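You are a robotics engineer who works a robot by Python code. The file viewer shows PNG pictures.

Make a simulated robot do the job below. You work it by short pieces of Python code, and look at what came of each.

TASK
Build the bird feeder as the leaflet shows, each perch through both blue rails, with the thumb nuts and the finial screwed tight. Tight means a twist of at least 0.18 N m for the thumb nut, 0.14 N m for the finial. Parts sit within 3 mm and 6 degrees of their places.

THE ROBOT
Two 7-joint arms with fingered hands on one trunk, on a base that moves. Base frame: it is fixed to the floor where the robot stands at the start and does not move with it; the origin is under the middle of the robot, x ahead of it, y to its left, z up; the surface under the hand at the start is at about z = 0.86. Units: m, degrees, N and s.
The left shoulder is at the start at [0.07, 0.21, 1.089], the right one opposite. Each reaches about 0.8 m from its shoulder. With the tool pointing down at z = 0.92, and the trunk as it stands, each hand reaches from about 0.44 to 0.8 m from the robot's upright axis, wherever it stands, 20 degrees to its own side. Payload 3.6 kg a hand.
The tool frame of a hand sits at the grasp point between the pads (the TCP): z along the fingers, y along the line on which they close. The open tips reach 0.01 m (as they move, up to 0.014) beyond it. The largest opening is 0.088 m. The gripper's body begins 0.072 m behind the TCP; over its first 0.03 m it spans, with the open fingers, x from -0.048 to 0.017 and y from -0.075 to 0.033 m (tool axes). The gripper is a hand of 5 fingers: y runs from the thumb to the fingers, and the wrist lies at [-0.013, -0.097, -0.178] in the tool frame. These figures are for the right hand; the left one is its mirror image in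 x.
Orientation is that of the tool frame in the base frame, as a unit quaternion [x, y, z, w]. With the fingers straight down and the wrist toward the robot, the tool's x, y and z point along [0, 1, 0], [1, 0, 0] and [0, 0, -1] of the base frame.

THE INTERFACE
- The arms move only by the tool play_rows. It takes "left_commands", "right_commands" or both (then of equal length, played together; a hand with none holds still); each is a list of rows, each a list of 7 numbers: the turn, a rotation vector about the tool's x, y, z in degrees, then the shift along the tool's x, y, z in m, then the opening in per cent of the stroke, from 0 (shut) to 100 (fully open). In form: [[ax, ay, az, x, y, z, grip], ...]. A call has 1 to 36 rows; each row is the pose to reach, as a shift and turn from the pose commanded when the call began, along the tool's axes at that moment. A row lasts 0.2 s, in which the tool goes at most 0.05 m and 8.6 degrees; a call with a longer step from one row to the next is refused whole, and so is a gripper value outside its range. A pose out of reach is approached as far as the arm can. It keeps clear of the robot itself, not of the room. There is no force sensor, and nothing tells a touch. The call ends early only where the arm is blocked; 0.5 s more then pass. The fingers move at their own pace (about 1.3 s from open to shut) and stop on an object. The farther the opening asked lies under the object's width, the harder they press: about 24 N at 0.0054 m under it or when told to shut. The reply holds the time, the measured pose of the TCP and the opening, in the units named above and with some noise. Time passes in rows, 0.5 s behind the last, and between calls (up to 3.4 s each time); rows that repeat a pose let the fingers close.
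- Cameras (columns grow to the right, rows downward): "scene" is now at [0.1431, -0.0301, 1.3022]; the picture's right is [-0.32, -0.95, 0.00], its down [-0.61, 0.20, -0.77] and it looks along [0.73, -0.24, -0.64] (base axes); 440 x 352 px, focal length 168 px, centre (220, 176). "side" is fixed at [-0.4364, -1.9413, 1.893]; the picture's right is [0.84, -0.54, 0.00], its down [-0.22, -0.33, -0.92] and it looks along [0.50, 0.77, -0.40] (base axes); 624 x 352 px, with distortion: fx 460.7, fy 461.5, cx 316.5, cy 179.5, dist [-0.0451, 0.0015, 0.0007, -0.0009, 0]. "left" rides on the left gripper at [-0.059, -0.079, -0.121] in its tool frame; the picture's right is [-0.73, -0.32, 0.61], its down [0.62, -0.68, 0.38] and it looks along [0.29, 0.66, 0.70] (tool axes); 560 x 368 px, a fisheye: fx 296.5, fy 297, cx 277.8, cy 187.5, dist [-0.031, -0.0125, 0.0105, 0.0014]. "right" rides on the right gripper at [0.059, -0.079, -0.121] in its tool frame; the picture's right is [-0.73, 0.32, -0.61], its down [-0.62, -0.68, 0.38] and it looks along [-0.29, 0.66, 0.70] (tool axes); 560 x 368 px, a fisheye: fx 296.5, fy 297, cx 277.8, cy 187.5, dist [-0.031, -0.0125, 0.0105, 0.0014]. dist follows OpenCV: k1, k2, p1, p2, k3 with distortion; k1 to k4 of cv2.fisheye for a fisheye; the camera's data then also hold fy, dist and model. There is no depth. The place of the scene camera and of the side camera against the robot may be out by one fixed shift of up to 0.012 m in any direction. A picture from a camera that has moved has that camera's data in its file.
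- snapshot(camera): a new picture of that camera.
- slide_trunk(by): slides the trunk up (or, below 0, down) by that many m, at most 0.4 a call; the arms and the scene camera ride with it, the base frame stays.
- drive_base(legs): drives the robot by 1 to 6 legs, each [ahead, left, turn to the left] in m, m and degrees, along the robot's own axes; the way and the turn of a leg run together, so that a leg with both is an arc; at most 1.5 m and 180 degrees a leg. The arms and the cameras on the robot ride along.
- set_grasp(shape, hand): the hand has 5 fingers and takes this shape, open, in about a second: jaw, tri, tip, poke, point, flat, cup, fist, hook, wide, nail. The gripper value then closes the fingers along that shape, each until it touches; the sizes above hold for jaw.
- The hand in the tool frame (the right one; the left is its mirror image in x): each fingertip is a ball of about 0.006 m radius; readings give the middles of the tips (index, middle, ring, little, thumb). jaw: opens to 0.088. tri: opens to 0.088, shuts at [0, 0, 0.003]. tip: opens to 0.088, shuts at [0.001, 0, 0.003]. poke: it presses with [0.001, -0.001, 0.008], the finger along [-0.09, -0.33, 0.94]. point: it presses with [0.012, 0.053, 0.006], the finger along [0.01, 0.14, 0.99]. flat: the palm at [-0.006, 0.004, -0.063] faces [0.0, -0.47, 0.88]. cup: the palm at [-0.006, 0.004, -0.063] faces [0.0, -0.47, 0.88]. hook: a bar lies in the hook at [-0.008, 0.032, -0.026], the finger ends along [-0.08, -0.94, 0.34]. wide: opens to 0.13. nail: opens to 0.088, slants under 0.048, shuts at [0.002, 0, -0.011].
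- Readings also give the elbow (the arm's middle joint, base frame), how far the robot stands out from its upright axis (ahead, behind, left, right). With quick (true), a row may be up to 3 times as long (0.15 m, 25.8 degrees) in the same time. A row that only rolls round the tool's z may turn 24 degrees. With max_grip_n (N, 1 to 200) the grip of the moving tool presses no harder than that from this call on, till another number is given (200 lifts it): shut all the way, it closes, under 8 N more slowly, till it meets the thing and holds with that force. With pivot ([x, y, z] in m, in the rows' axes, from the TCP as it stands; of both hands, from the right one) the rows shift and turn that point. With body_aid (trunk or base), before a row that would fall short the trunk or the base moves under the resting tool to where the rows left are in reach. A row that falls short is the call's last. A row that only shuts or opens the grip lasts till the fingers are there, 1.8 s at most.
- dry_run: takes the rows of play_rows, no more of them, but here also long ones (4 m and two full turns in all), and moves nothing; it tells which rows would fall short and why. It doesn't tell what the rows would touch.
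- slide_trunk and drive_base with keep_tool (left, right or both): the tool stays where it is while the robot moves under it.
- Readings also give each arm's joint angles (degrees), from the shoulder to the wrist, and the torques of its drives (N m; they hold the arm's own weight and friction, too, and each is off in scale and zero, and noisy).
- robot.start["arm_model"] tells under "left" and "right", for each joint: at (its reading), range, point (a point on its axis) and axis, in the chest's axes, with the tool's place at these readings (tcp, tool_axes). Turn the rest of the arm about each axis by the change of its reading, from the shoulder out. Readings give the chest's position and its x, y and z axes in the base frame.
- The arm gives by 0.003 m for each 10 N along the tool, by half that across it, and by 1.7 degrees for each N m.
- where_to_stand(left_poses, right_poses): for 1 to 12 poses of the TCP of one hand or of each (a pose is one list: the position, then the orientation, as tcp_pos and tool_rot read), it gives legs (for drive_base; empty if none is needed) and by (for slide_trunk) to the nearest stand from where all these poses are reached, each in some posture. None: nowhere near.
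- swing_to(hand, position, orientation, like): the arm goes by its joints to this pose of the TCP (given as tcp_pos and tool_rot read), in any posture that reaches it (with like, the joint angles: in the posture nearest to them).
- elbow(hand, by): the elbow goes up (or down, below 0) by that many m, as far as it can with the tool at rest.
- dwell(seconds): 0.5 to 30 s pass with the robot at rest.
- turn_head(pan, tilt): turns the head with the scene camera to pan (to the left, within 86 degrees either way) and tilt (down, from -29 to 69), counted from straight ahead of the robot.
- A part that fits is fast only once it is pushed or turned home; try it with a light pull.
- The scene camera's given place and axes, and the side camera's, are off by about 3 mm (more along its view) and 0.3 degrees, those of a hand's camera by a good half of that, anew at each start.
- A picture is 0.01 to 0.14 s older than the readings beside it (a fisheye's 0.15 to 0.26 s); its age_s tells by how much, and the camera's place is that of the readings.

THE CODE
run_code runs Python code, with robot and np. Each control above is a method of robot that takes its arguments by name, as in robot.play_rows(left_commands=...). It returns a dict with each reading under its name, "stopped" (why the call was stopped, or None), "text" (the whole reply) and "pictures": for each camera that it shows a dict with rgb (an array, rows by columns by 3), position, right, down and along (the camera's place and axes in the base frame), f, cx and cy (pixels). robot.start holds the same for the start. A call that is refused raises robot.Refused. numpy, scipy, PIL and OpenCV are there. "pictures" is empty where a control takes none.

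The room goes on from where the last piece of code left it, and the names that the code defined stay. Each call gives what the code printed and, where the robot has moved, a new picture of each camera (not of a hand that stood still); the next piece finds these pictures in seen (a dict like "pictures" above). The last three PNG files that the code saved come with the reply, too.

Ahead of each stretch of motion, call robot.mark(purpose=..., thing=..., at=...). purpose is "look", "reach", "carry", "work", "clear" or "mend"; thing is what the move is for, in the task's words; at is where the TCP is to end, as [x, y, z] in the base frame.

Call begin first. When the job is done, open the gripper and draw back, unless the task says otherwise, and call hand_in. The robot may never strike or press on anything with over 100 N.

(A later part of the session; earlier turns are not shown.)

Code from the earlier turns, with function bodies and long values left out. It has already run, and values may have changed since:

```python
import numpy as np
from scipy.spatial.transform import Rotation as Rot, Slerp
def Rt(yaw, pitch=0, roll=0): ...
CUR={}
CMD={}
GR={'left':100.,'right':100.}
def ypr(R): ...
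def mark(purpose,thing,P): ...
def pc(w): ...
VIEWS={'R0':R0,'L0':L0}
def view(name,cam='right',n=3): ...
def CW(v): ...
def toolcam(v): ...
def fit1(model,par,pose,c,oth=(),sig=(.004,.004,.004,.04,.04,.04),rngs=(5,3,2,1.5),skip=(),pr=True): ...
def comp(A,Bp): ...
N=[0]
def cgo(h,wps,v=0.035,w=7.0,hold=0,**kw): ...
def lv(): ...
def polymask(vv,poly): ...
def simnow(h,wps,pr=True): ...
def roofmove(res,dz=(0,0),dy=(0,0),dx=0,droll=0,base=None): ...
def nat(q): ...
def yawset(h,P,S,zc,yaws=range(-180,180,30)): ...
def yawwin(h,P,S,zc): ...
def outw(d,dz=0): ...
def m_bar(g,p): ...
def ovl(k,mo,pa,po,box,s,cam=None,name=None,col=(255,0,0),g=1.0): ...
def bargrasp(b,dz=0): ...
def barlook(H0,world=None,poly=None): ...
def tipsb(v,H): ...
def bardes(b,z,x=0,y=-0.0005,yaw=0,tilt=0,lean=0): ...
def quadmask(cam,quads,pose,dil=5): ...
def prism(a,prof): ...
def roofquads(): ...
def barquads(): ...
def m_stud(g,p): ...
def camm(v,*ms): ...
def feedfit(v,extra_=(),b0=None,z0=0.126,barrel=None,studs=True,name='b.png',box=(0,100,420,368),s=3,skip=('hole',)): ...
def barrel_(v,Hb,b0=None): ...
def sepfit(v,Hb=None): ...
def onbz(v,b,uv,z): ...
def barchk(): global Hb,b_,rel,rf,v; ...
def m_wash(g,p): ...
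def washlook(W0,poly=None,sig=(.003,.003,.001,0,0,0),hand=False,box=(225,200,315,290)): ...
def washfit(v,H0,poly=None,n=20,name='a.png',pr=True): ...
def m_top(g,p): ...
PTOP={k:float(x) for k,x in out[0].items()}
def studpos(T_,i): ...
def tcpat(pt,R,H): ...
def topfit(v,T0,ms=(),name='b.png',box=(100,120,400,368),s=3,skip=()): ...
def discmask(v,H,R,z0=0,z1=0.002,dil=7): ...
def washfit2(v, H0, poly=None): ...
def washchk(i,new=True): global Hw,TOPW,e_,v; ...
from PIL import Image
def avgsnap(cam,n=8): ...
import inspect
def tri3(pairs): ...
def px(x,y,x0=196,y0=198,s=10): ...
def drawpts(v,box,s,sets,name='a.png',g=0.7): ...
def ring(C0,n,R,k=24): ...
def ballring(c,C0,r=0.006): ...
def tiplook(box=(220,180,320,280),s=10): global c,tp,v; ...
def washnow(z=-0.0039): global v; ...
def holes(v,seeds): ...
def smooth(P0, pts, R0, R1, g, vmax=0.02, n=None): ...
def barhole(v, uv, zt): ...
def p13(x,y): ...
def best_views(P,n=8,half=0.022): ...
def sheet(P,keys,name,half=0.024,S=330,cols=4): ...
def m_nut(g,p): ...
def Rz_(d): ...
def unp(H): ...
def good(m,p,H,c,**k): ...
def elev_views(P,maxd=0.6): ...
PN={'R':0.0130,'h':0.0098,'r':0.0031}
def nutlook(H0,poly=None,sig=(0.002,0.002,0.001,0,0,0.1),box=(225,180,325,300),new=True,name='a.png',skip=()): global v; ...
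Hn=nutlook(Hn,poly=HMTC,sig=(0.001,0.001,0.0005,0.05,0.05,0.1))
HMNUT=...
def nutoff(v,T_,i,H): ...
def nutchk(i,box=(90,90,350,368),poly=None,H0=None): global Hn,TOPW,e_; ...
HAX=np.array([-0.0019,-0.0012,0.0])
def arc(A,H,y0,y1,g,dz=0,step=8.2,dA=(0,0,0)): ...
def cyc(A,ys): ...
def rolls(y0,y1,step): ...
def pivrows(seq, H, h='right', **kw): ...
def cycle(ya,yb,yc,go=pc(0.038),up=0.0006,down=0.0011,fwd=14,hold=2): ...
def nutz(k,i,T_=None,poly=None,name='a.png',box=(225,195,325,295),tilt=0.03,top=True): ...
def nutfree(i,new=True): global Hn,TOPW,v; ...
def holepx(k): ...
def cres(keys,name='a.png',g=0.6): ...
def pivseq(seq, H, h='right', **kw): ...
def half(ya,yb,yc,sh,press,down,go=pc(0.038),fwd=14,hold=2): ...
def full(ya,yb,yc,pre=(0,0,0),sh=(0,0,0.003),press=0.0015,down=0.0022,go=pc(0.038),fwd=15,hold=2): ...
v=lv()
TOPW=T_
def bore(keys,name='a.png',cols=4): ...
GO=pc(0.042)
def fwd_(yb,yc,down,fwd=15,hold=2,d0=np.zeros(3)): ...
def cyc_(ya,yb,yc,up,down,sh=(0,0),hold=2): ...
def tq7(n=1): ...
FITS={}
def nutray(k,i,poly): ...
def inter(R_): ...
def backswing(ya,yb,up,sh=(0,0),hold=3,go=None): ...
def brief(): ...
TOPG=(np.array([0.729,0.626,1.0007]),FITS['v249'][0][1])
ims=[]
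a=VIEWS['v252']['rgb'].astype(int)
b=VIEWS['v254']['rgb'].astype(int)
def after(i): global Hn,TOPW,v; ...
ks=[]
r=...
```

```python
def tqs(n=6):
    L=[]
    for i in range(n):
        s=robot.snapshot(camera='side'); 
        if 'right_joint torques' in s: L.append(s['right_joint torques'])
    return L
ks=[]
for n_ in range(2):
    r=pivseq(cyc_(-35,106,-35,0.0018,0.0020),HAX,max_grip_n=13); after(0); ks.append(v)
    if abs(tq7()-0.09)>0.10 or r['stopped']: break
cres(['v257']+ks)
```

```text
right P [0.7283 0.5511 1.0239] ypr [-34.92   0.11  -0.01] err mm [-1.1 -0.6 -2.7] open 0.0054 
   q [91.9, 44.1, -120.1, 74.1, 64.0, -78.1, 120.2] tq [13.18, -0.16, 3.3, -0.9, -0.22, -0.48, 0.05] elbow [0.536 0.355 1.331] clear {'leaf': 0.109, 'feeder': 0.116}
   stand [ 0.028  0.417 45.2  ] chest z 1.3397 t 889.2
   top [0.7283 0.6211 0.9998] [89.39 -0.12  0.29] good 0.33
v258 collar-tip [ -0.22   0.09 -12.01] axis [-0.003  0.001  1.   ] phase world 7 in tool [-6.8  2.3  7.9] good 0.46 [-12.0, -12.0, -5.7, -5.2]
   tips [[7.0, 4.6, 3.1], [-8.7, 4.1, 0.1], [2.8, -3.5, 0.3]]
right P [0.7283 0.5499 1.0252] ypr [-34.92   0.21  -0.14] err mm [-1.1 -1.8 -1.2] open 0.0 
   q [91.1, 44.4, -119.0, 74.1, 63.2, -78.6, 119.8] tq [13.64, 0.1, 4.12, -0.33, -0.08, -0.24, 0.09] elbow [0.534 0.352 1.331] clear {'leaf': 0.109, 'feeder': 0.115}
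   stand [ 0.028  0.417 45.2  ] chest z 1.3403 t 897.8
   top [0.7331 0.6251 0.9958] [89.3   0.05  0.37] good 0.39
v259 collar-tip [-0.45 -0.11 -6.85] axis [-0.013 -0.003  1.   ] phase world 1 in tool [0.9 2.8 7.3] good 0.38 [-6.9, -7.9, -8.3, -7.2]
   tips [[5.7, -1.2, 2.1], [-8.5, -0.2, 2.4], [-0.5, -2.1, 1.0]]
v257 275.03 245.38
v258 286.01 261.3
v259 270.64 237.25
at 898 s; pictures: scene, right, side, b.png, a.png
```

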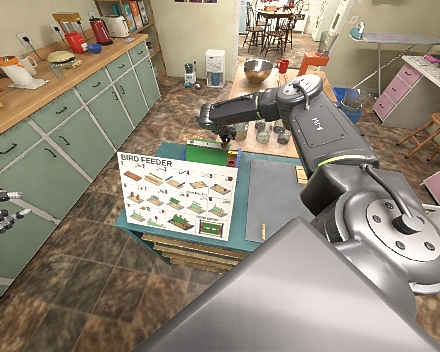

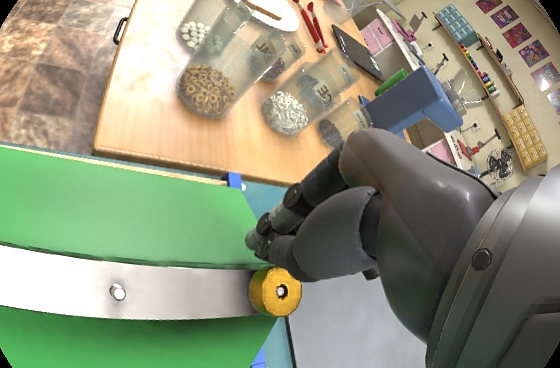

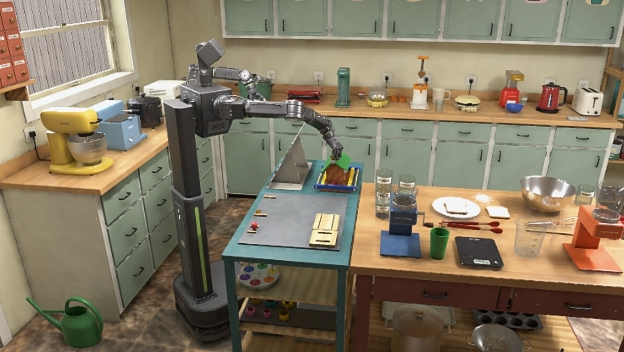

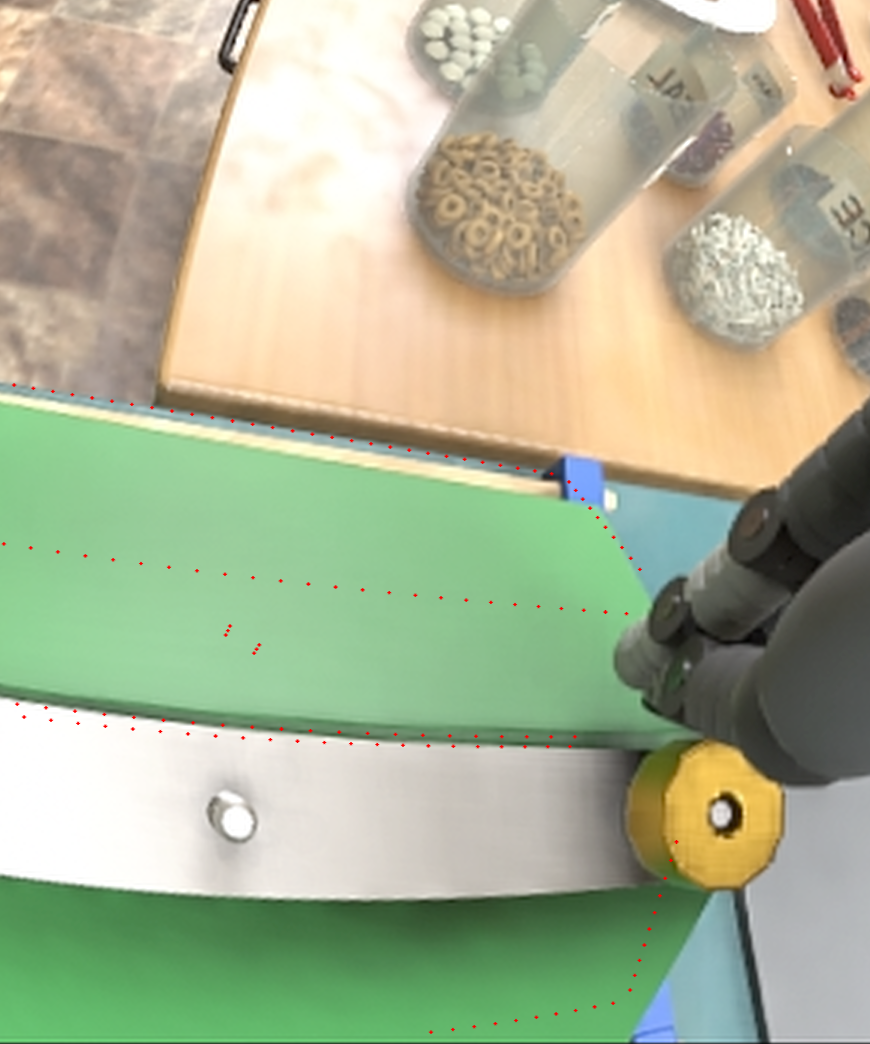

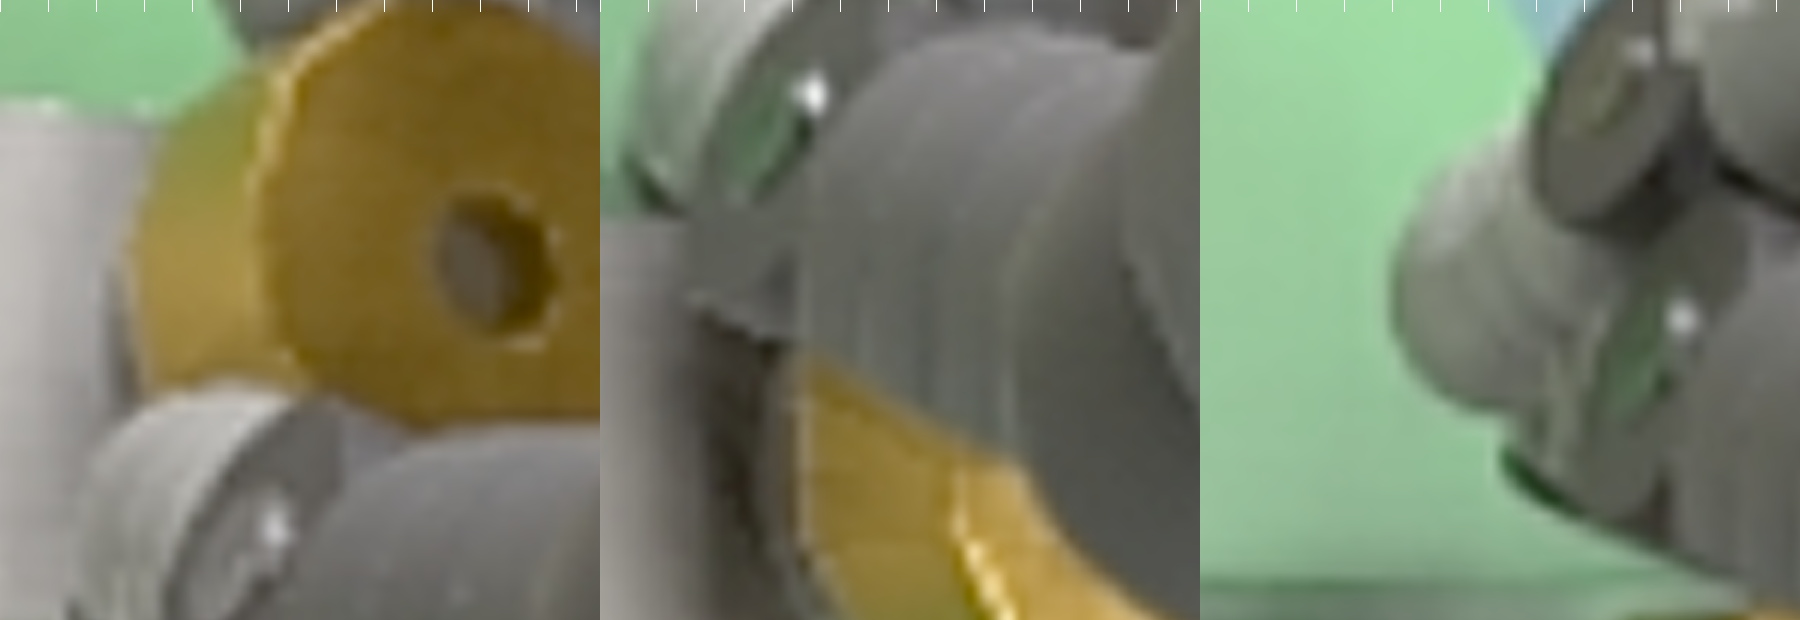

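```python
AS_side=avgsnap('side',8); AS_scene=avgsnap('scene',8)
Image.fromarray(AS_side['rgb']).crop((305,140,375,205)).resize((1260,1170),Image.BICUBIC).save('a.png')
Image.fromarray(AS_scene['rgb']).crop((175,120,255,185)).resize((1280,1040),Image.BICUBIC).save('b.png')
Image.fromarray(np.hstack([VIEWS['v258']['rgb'][100:,:340],VIEWS['v259']['rgb'][100:,:340]])).resize((1700,670),Image.BICUBIC).save('c.png')
```

```text
at 899 s; pictures: a.png, b.png, c.png
```

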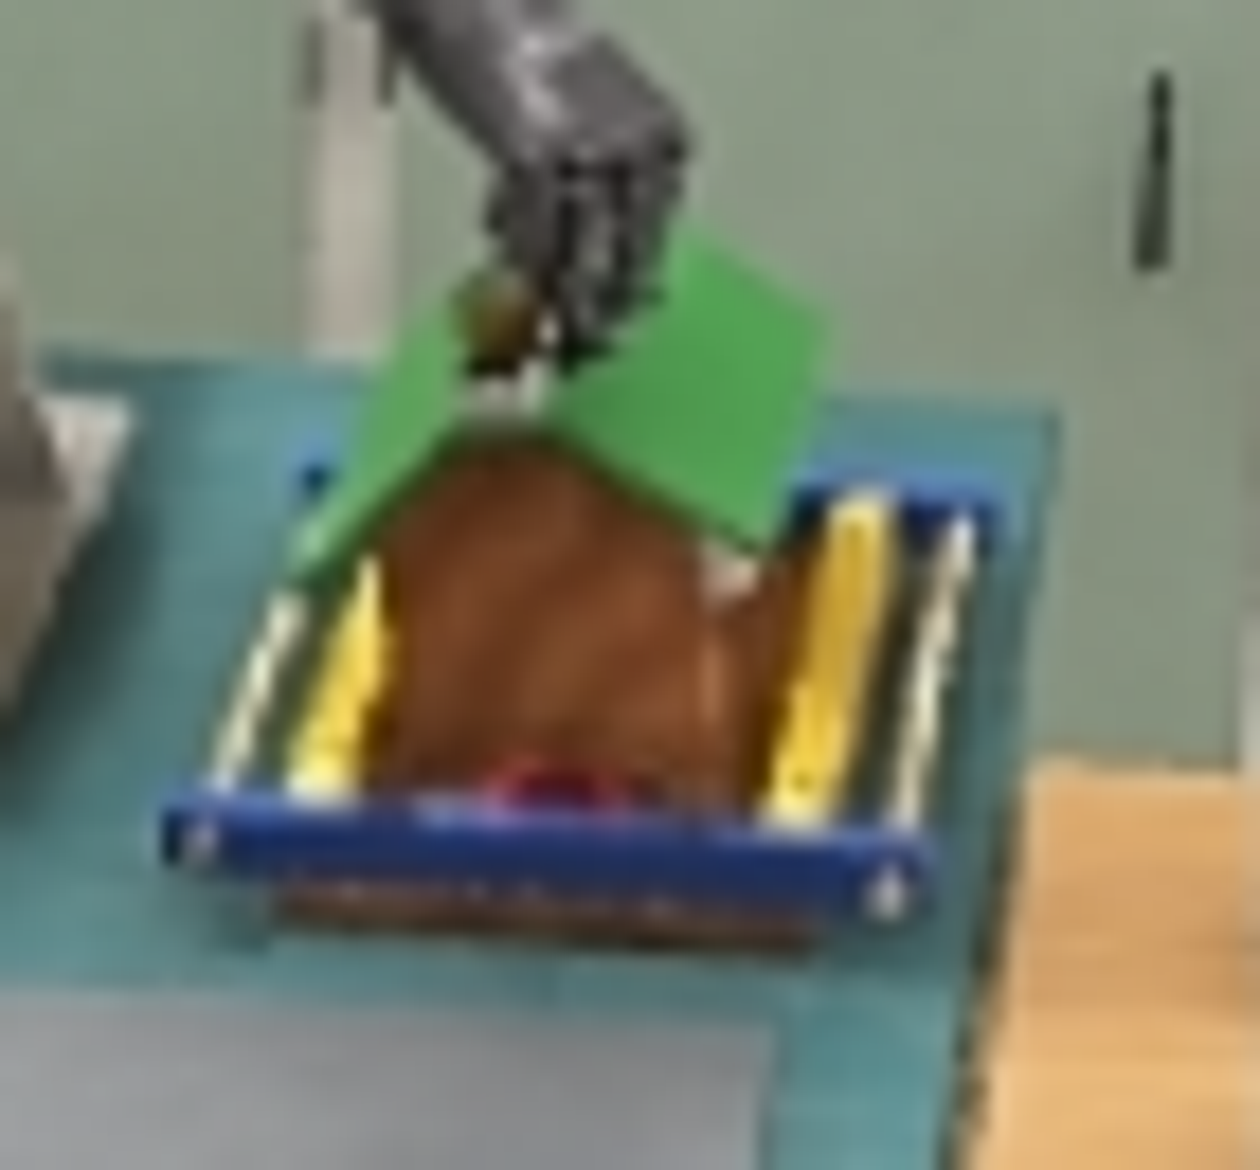

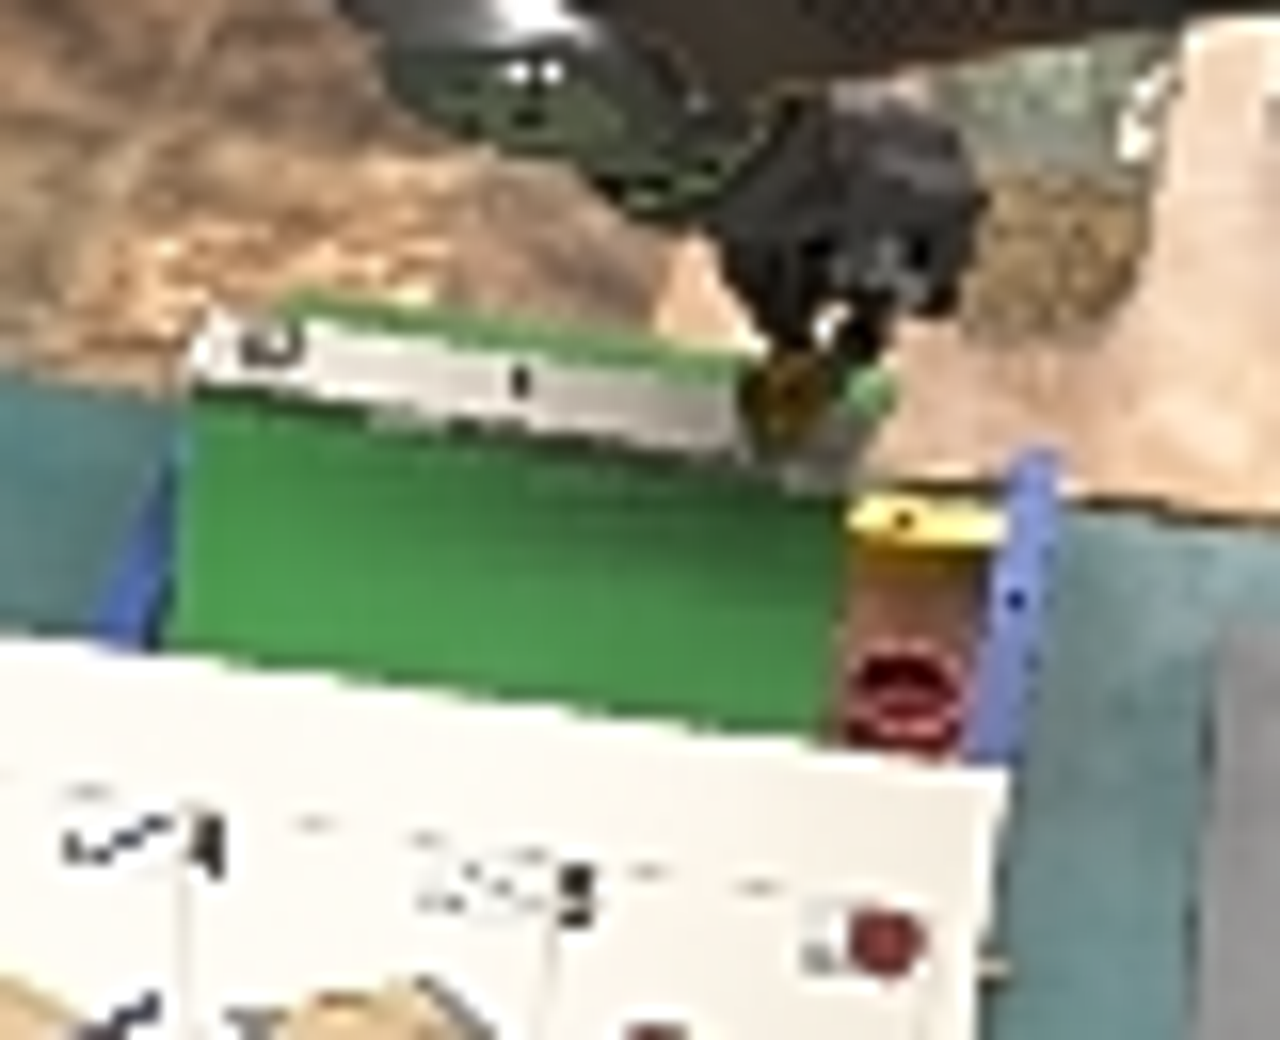

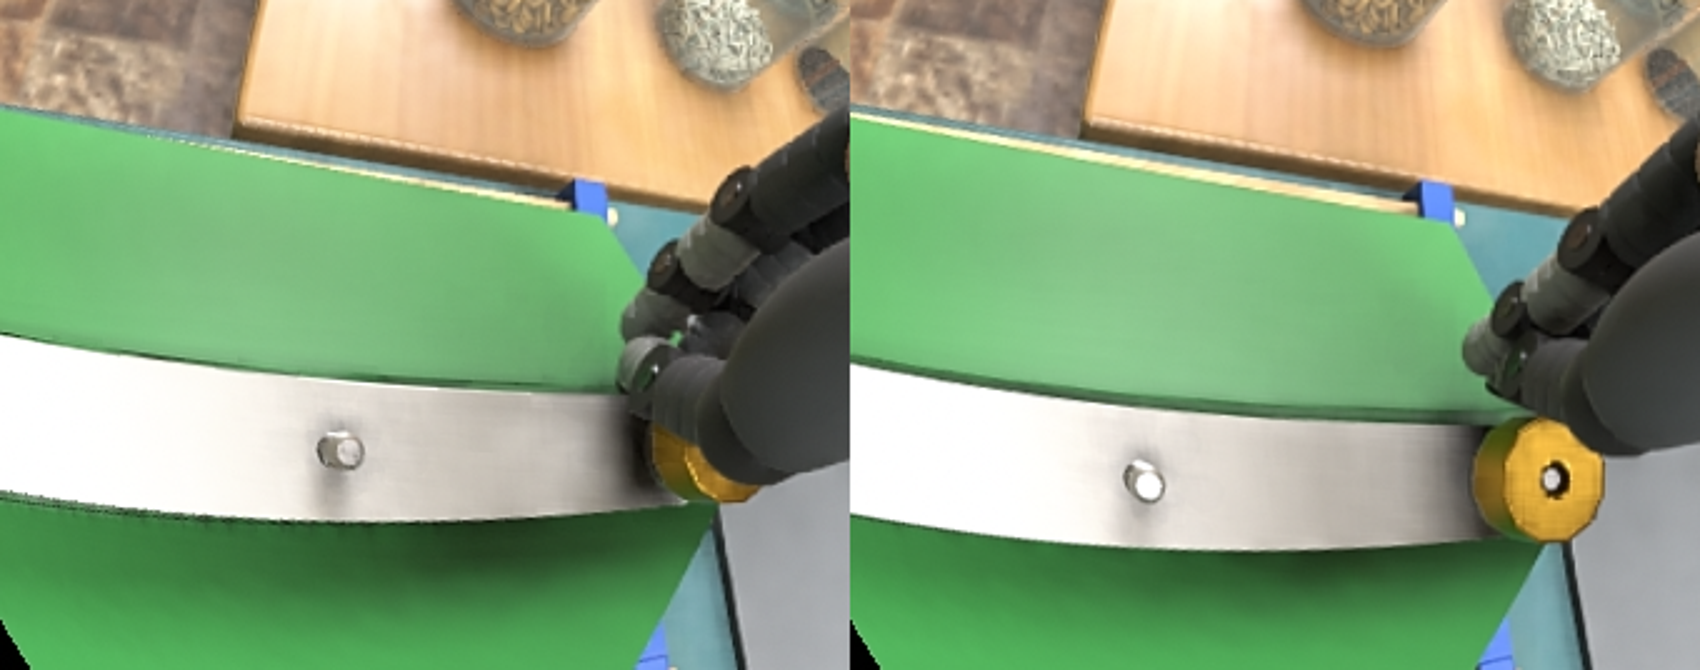

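```python
def leaned(T_,deg,piv=(0.679,0.626,0.8762)):
    R=Rot.from_euler('y',-deg,degrees=True).as_matrix(); piv=np.array(piv); return (piv+R@(T_[0]-piv),R@T_[1])
HMSH=[(244,232),(258,212),(285,180),(345,122),(560,120),(560,368),(420,368),(420,346),(398,326),(386,296),(378,280),(340,300),(305,320),(270,320),(246,305),(246,262)]
for k in ['v258','v259']:
    polymask(k,HMSH); best=None
    for d in (6,7,8,9,10,11):
        H=unp(fit1(m_top,PTOP,leaned(TOPG,d),CW(k),sig=(0.004,0.004,0.004,0.02,0.02,0.02),rngs=(8,5,3,2,1.5),skip=('stud0','tip0'),pr=False)); g=good(m_top,PTOP,H,CW(k),skip=('stud0','tip0'))
        if best is None or g>best[0]: best=(g,H)
    g,H=best; FITS[k]=(H,None); print(k,round(g,2),np.round(H[0],4),'up',np.round(H[1][:,2],3),'x',np.round(H[1][:,0],3),'stud0',np.round(studpos(H,0),4),'stud1',np.round(studpos(H,1),4))
    ovl(k,m_top,PTOP,H,(0,120,320,368),4,name='a.png' if k=='v258' else 'b.png',g=0.8)
    Pt,Rt_=toolcam(k); print('   tips',np.round([Pt+Rt_@t for t in VIEWS[k]['tips'][[0,1,4]]],4).tolist())
H=FITS['v259'][0]; polymask('v259',[(244,232),(258,212),(285,180),(345,122),(560,120),(560,368),(420,368),(378,280),(305,284),(290,272),(270,263),(250,255)])
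c=CW('v259'); Wn=unp(fit1(m_nut,PN,(studpos(H,0)-H[1][:,2]*0.0065,H[1]),c,sig=(0.002,0.002,0.002,0.03,0.03,0.3),rngs=(8,5,3,2,1.5),pr=False))
print('nut',np.round(Wn[0],4),np.round(Wn[1][:,2],3),good(m_nut,PN,Wn,c),'in bar frame',np.round(H[1].T@(Wn[0]-H[0])*1000,1))
ovl('v259',m_nut,PN,Wn,(230,240,330,330),9,name='c.png',g=0.8)
```

```text
v258 0.96 [0.7131 0.6271 1.007 ] up [-0.118 -0.017  0.993] x [0.02  1.    0.019] stud0 [0.7082 0.5515 1.029 ] stud1 [0.712  0.7022 1.0321]
   tips [[0.7365, 0.556, 1.0202], [0.7272, 0.5434, 1.0232], [0.7275, 0.5572, 1.023]]
v259 0.97 [0.7086 0.6305 1.0046] up [-0.164  0.021  0.986] x [ 0.04   0.999 -0.014] stud0 [0.7011 0.5559 1.0291] stud1 [0.7079 0.7065 1.027 ]
   tips [[0.7307, 0.556, 1.0219], [0.7234, 0.5437, 1.0216], [0.7264, 0.5514, 1.023]]
nut [0.7033 0.555  1.0244] [-0.137 -0.029  0.99 ] 0.8153846153846154 in bar frame [-75.9  -0.9  18.8]
at 899 s; pictures: a.png, b.png, c.png
```

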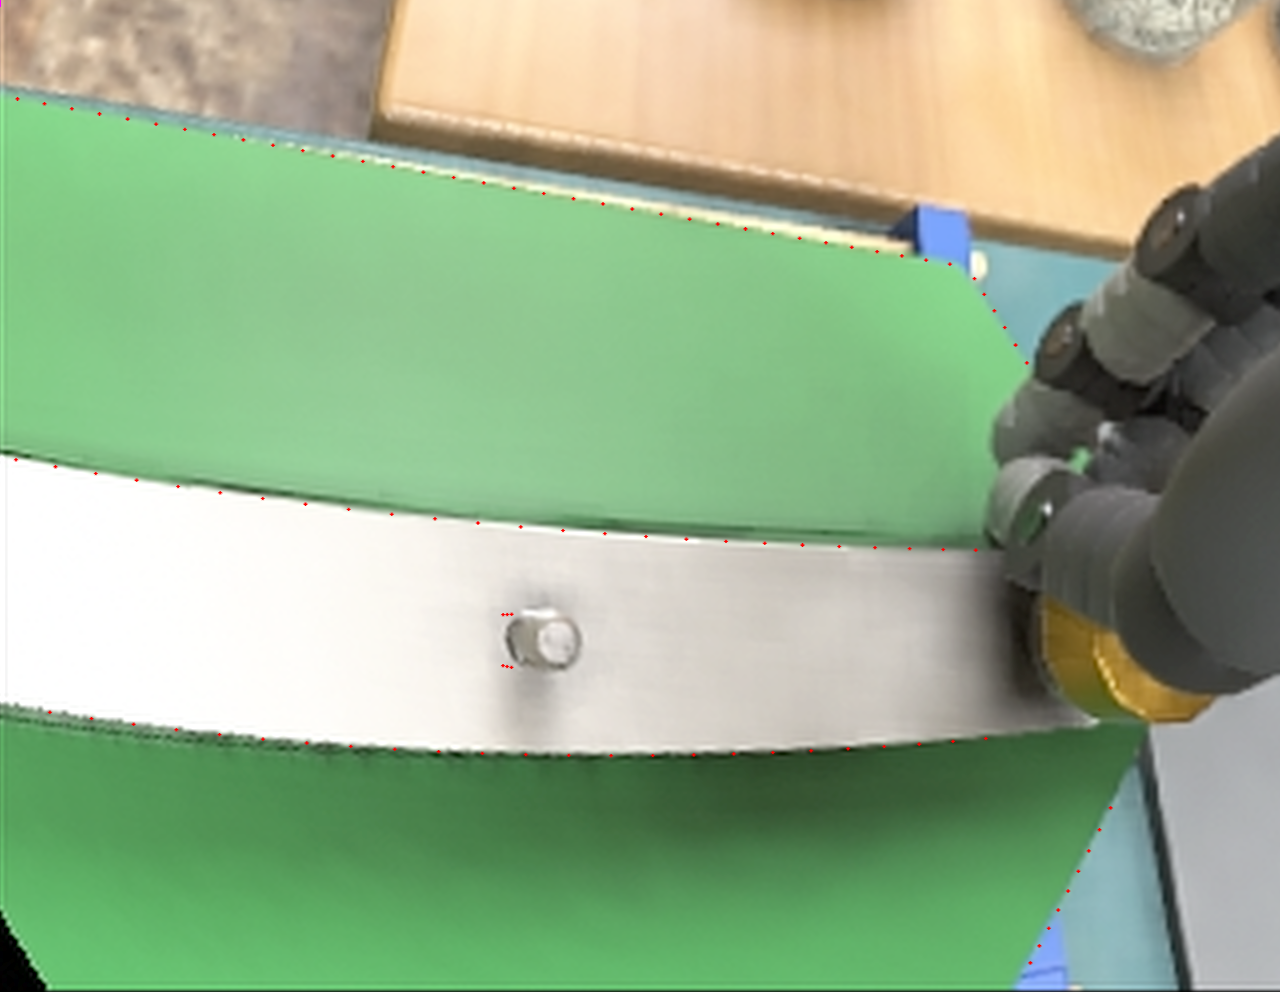

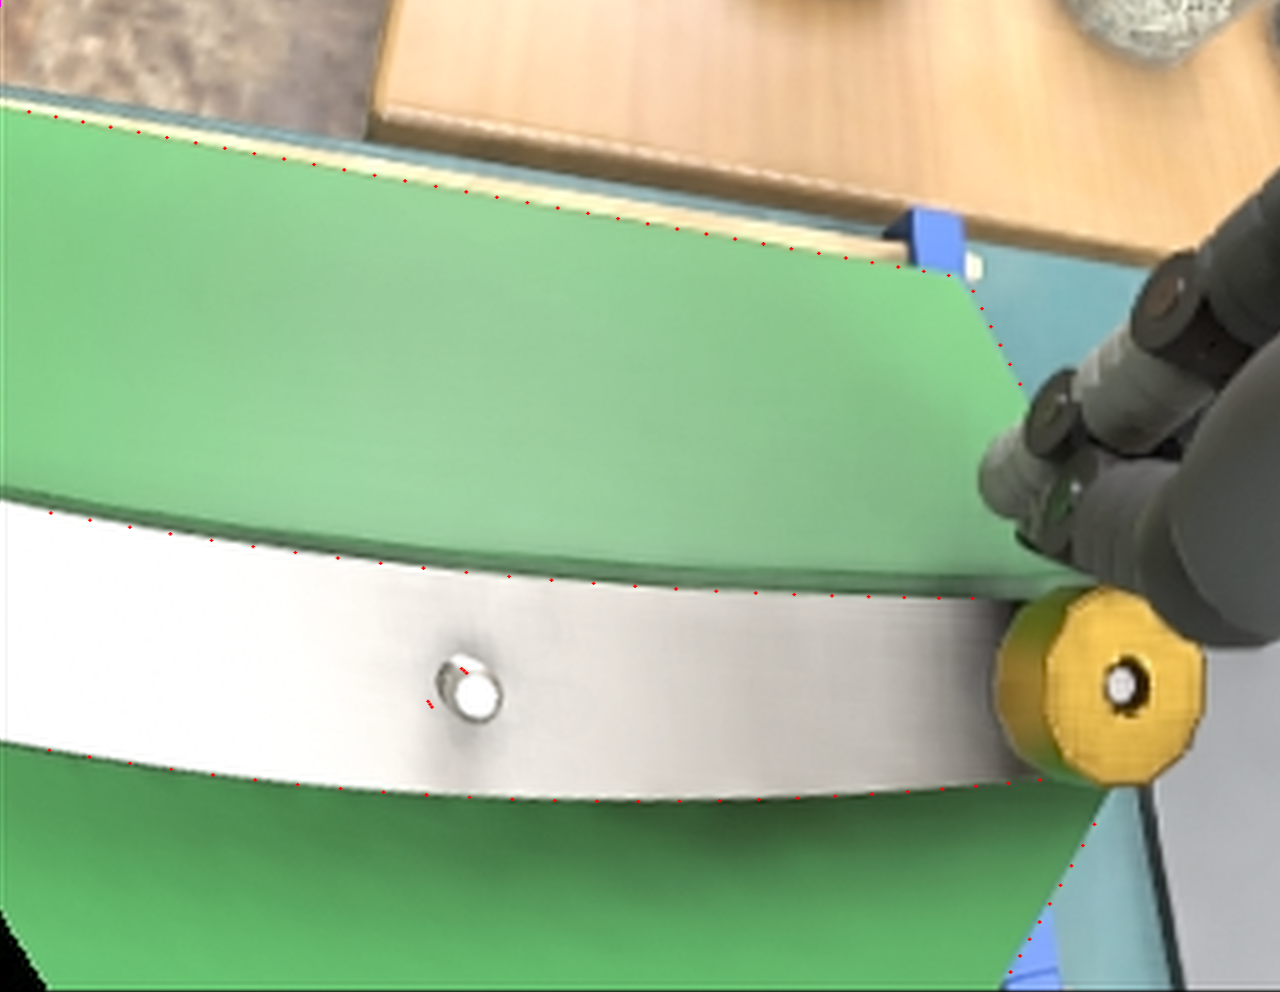

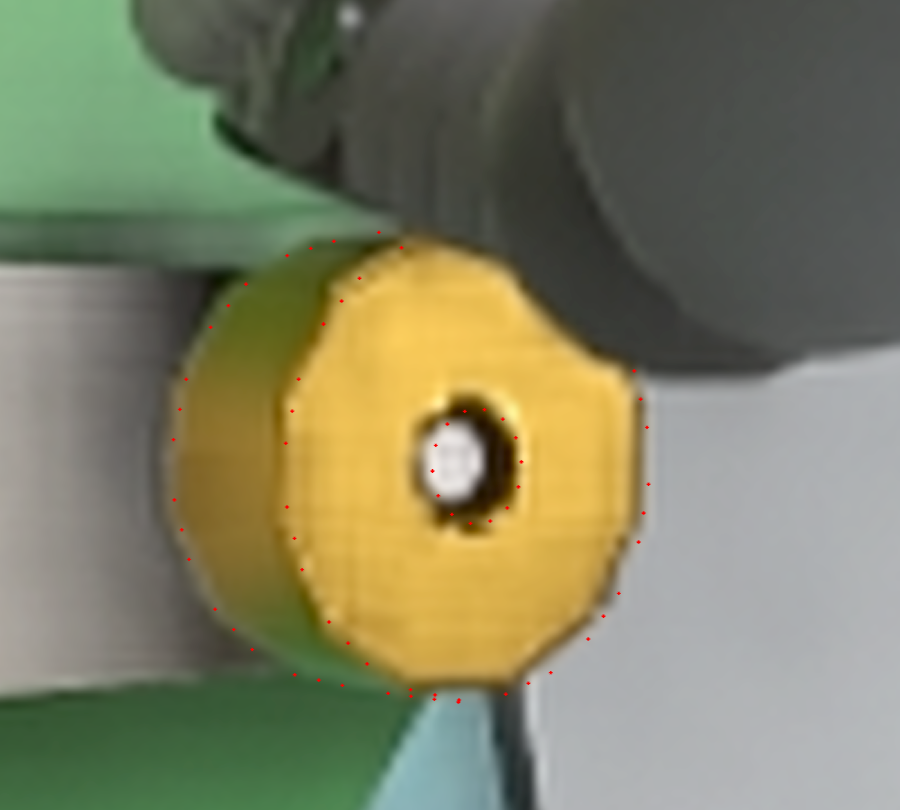

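```python
print(CMD['right'][0], ypr(CMD['right'][1]), GR['right'], CUR['time'])
Rc=CMD['right'][1]
Pm=CMD['right'][0]+np.array([0.036,0,0.001])
simnow('right',[(Pm,Rc,0)])
mark('mend','gables and roof',Pm)
r=cgo('right',[(Pm,Rc,0,0.004)],hold=4)
def topany(k,poly,leans=(0,2,4,6,8,10),skip=('stud0','tip0'),box=(0,100,340,368),name='a.png'):
    polymask(k,poly); best=None
    for d in leans:
        H=unp(fit1(m_top,PTOP,leaned(TOPG,d),CW(k),sig=(0.004,0.004,0.004,0.02,0.02,0.02),rngs=(8,5,3,2,1.5),skip=skip,pr=False)); g=good(m_top,PTOP,H,CW(k),skip=skip)
        if best is None or g>best[0]: best=(g,H)
    g,H=best; print(k,'good',round(g,2),np.round(H[0],4),'up',np.round(H[1][:,2],3),'x',np.round(H[1][:,0],3),'stud0',np.round(studpos(H,0),4),'stud1',np.round(studpos(H,1),4))
    ovl(k,m_top,PTOP,H,box,4,name=name,g=0.8); return H
N[0]+=1; v=lv(); view(v,'right',4); Hc=topany(v,HMSH)
AS_side=avgsnap('side',6)
Image.fromarray(AS_side['rgb']).crop((305,140,375,205)).resize((980,910),Image.BICUBIC).save('b.png')
```

```text
[0.72944453 0.5516474  1.02638323] [-35.   0.   0.] 0 897.8
     [0.765 0.552 1.027] [-35.   0.   0.] [  88.   39. -118.   58.   67.  -74.  110.] [7, 0.116, 'feeder', 0.0002]
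right P [0.7646 0.5504 1.0255] ypr [-34.92   0.23  -0.03] err mm [-0.9 -1.2 -1.9] open 0.0 
   q [89.6, 41.1, -118.9, 62.5, 65.8, -74.5, 112.4] tq [15.4, -0.09, 3.78, -1.55, -0.41, -0.18, 0.18] elbow [0.53  0.37  1.325] clear {'feeder': 0.116}
   stand [ 0.028  0.417 45.2  ] chest z 1.3408 t 902.1
v260 good 0.91 [0.7279 0.6296 0.9983] up [-0.008  0.012  1.   ] x [ 0.018  1.    -0.012] stud0 [0.7258 0.5547 1.023 ] stud1 [0.7293 0.7054 1.0212]
at 902 s; pictures: scene, right, side, a.png, b.png
```

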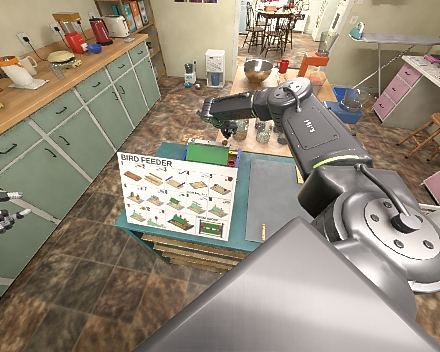

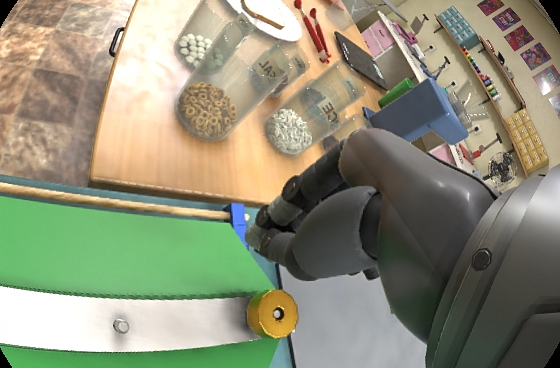

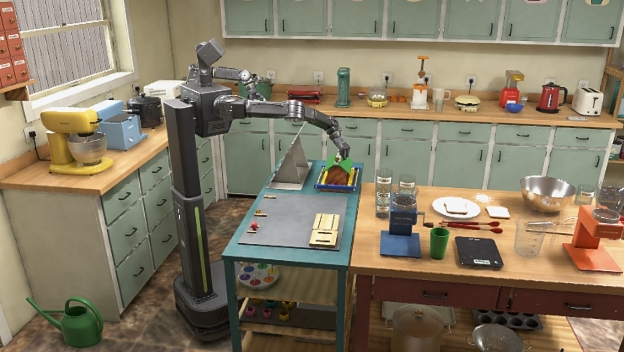

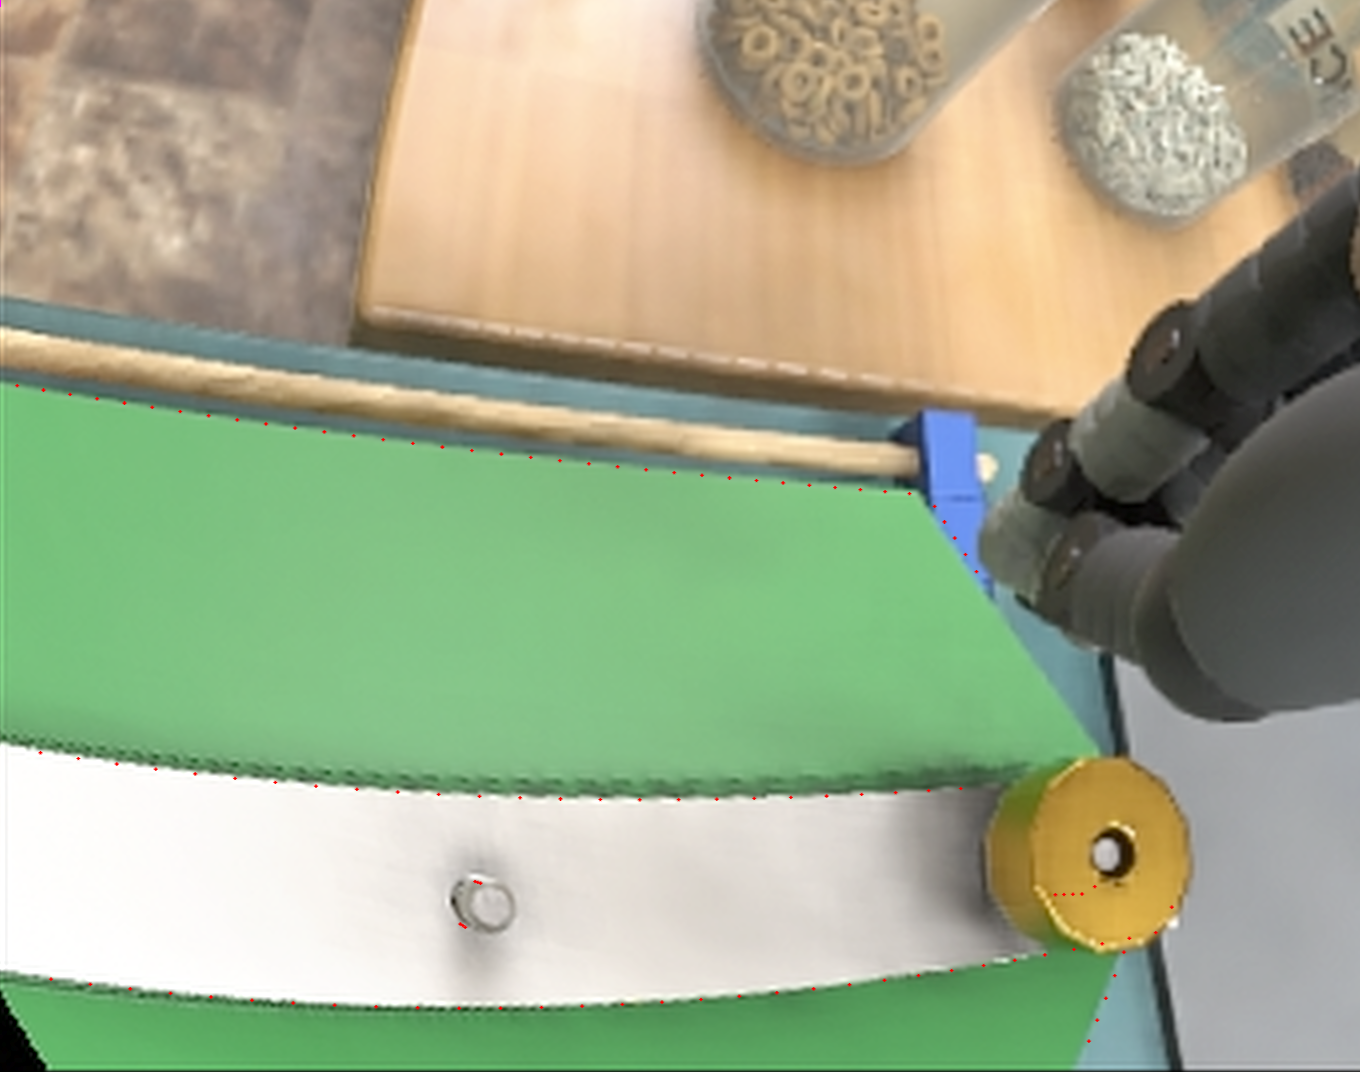

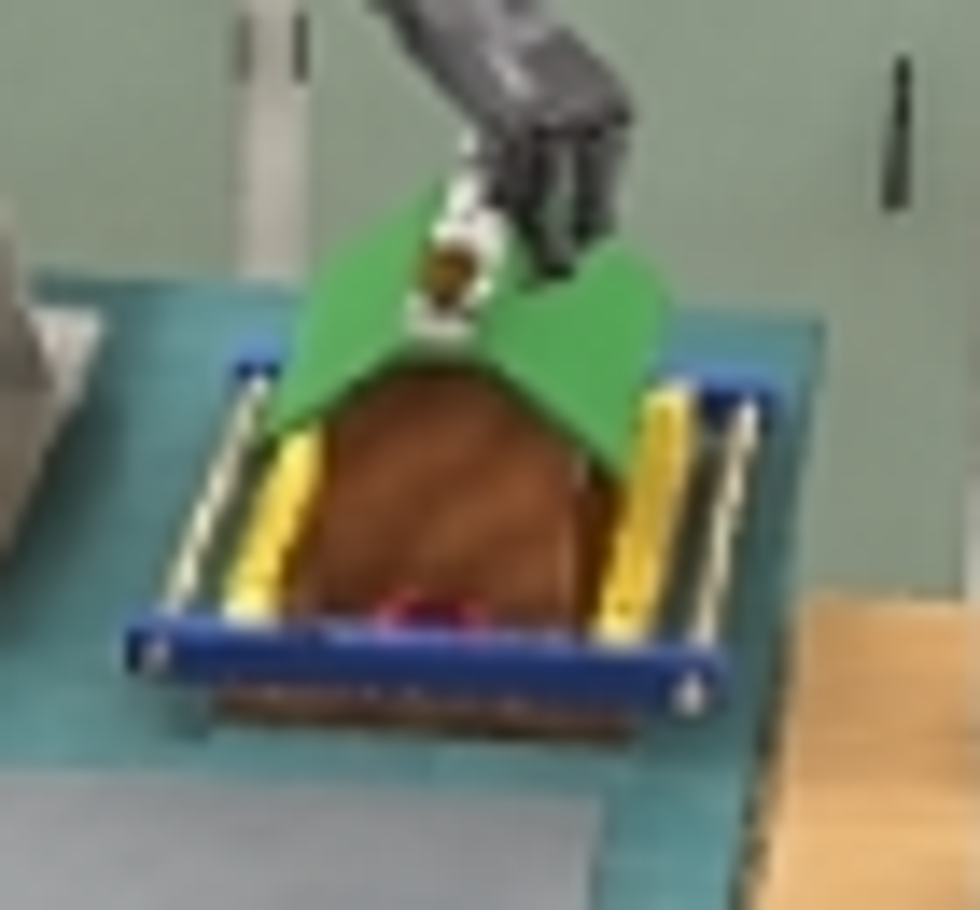

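```python
am=robot.start['arm_model']['right']
ax=np.array(am['axis']); pt=np.array(am['point']); tcp=np.array(am['tcp']); TA=np.array(am['tool_axes'])
print(TA)
for TAm,nm in ((TA,'rows'),(TA.T,'cols')):
    a7=TAm@ax[6]; p7=TAm@(pt[6]-tcp); print(nm,'axis7 in tool',np.round(a7,3),'point',np.round(p7,4))
d=robot.dry_run(right_commands=[[0,0,0,0,0,0,0]])
print([k for k in d]); print(d['text'][:900])
for i in range(4):
    d=robot.dry_run(right_commands=[[0,0,0,0,0,0,0]]); print(d.get('right_joint torques'),d.get('time'))
```

```text
[[ 0.      1.     -0.0005]
 [ 1.      0.      0.0046]
 [ 0.0046 -0.0005 -1.    ]]
rows axis7 in tool [-0.     0.602  0.799] point [-0.0126 -0.0638 -0.1339]
cols axis7 in tool [-0.004  0.606  0.795] point [-0.0119 -0.0645 -0.1336]
['stopped', 'text', 'every row is in reach', 'right fingertips at the last pose, as now bent (base frame)', 'pictures']
every row is in reach
right fingertips at the last pose, as now bent (base frame): [[0.945, -0.09, 1.023], [0.931, -0.093, 1.024], [0.916, -0.092, 1.081], [0.907, -0.093, 1.085], [0.938, -0.092, 1.025]]
None None
None None
None None
None None
at 902 s; pictures: scene, side
```

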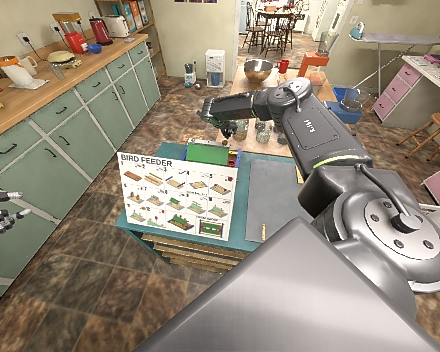

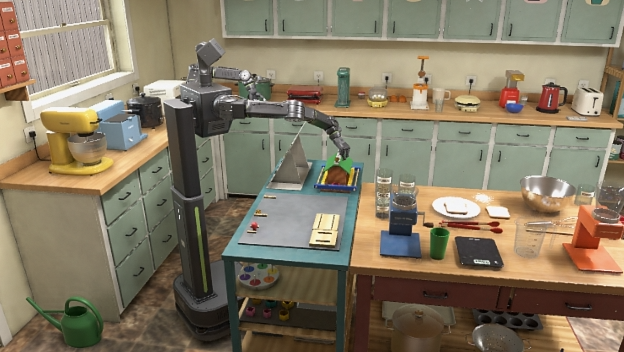

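```python
Rq=Rt(20,0,0)
AXn=np.array([0.7278,0.5522,1.0262])
Pg=AXn-Rq@HAX
P0=CMD['right'][0]
wps=[(P0+np.array([-0.002,0,0.022]),Rt(-26,0,0),pc(0.02),0.012),(Pg+np.array([0,0,0.022]),Rq,pc(0.046),0.012)]
simnow('right',wps+[(Pg,Rq,GO),(Pg,Rt(-20,0,0),GO)])
mark('mend','thumb nut',Pg)
r=cgo('right',wps,w=8.2,hold=3)
N[0]+=1; v=lv(); view(v,'right',4)
HMO2=[(228,282),(238,272),(256,272),(270,280),(290,270),(296,245),(308,226),(292,228),(277,222),(274,211),(262,213),(257,200),(272,180),(300,150),(345,122),(560,120),(560,368),(420,368),(420,346),(398,326),(386,296),(378,280),(340,305),(305,322),(270,316),(232,306)]
polymask(v,[(215,235),(240,225),(257,215),(257,200),(272,180),(300,150),(345,122),(560,120),(560,368),(420,368),(420,346),(398,326),(386,296),(378,280),(340,305),(305,322),(270,316),(232,306),(215,275)])
TOPW=unp(topfit(v,TOPG,[],name='b.png',box=(0,20,330,368),s=3,skip=('stud0','tip0')))
Hn,_=nutz(v,0,TOPW,poly=HMO2,box=(200,200,300,300),tilt=0.02)
print(np.round(comp(toolcam(v),Hn)[0],4))
```

```text
[0.763 0.552 1.049] [-26.   0.   0.] [  93.   43. -119.   66.   64.  -72.  105.] [8, 0.127, 'feeder', 0.0]
     [0.728 0.554 1.048] [20.  0.  0.] [  98.   59. -123.   87.   56.  -46.   75.] [14, 0.113, 'leaf', 0.0]
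     [0.728 0.554 1.026] [20.  0.  0.] [  95.   57. -123.   85.   54.  -44.   77.] [24, 0.107, 'leaf', 0.0]
     [0.728 0.554 1.026] [-20.   0.   0.] [  91.   47. -119.   77.   58.  -71.  110.] [10, 0.103, 'leaf', 0.0001]
right P [0.7278 0.5532 1.0479] ypr [19.79  0.06 -0.32] err mm [-0.4 -1.2 -0.3] open 0.0453 
   q [99.8, 60.2, -124.7, 90.0, 54.3, -47.3, 76.7] tq [12.69, -1.79, 5.53, -0.91, -0.28, 0.09, 0.15] elbow [0.53  0.264 1.353] clear {'leaf': 0.108}
   stand [ 0.028  0.417 45.2  ] chest z 1.3385 t 904.6
   top [0.727  0.6279 1.0013] [89.04 -0.27  0.2 ] good 0.91
v261 collar-tip [ 0.41  1.25 -9.51] axis [0.008 0.011 1.   ] phase world 21 in tool [ 0.1 -2.1 27.7] good 0.81 [-9.5, -9.5, -9.6, -9.7]
[0.7257 0.554  1.0192]
at 905 s; pictures: scene, right, side, b.png, a.png
```

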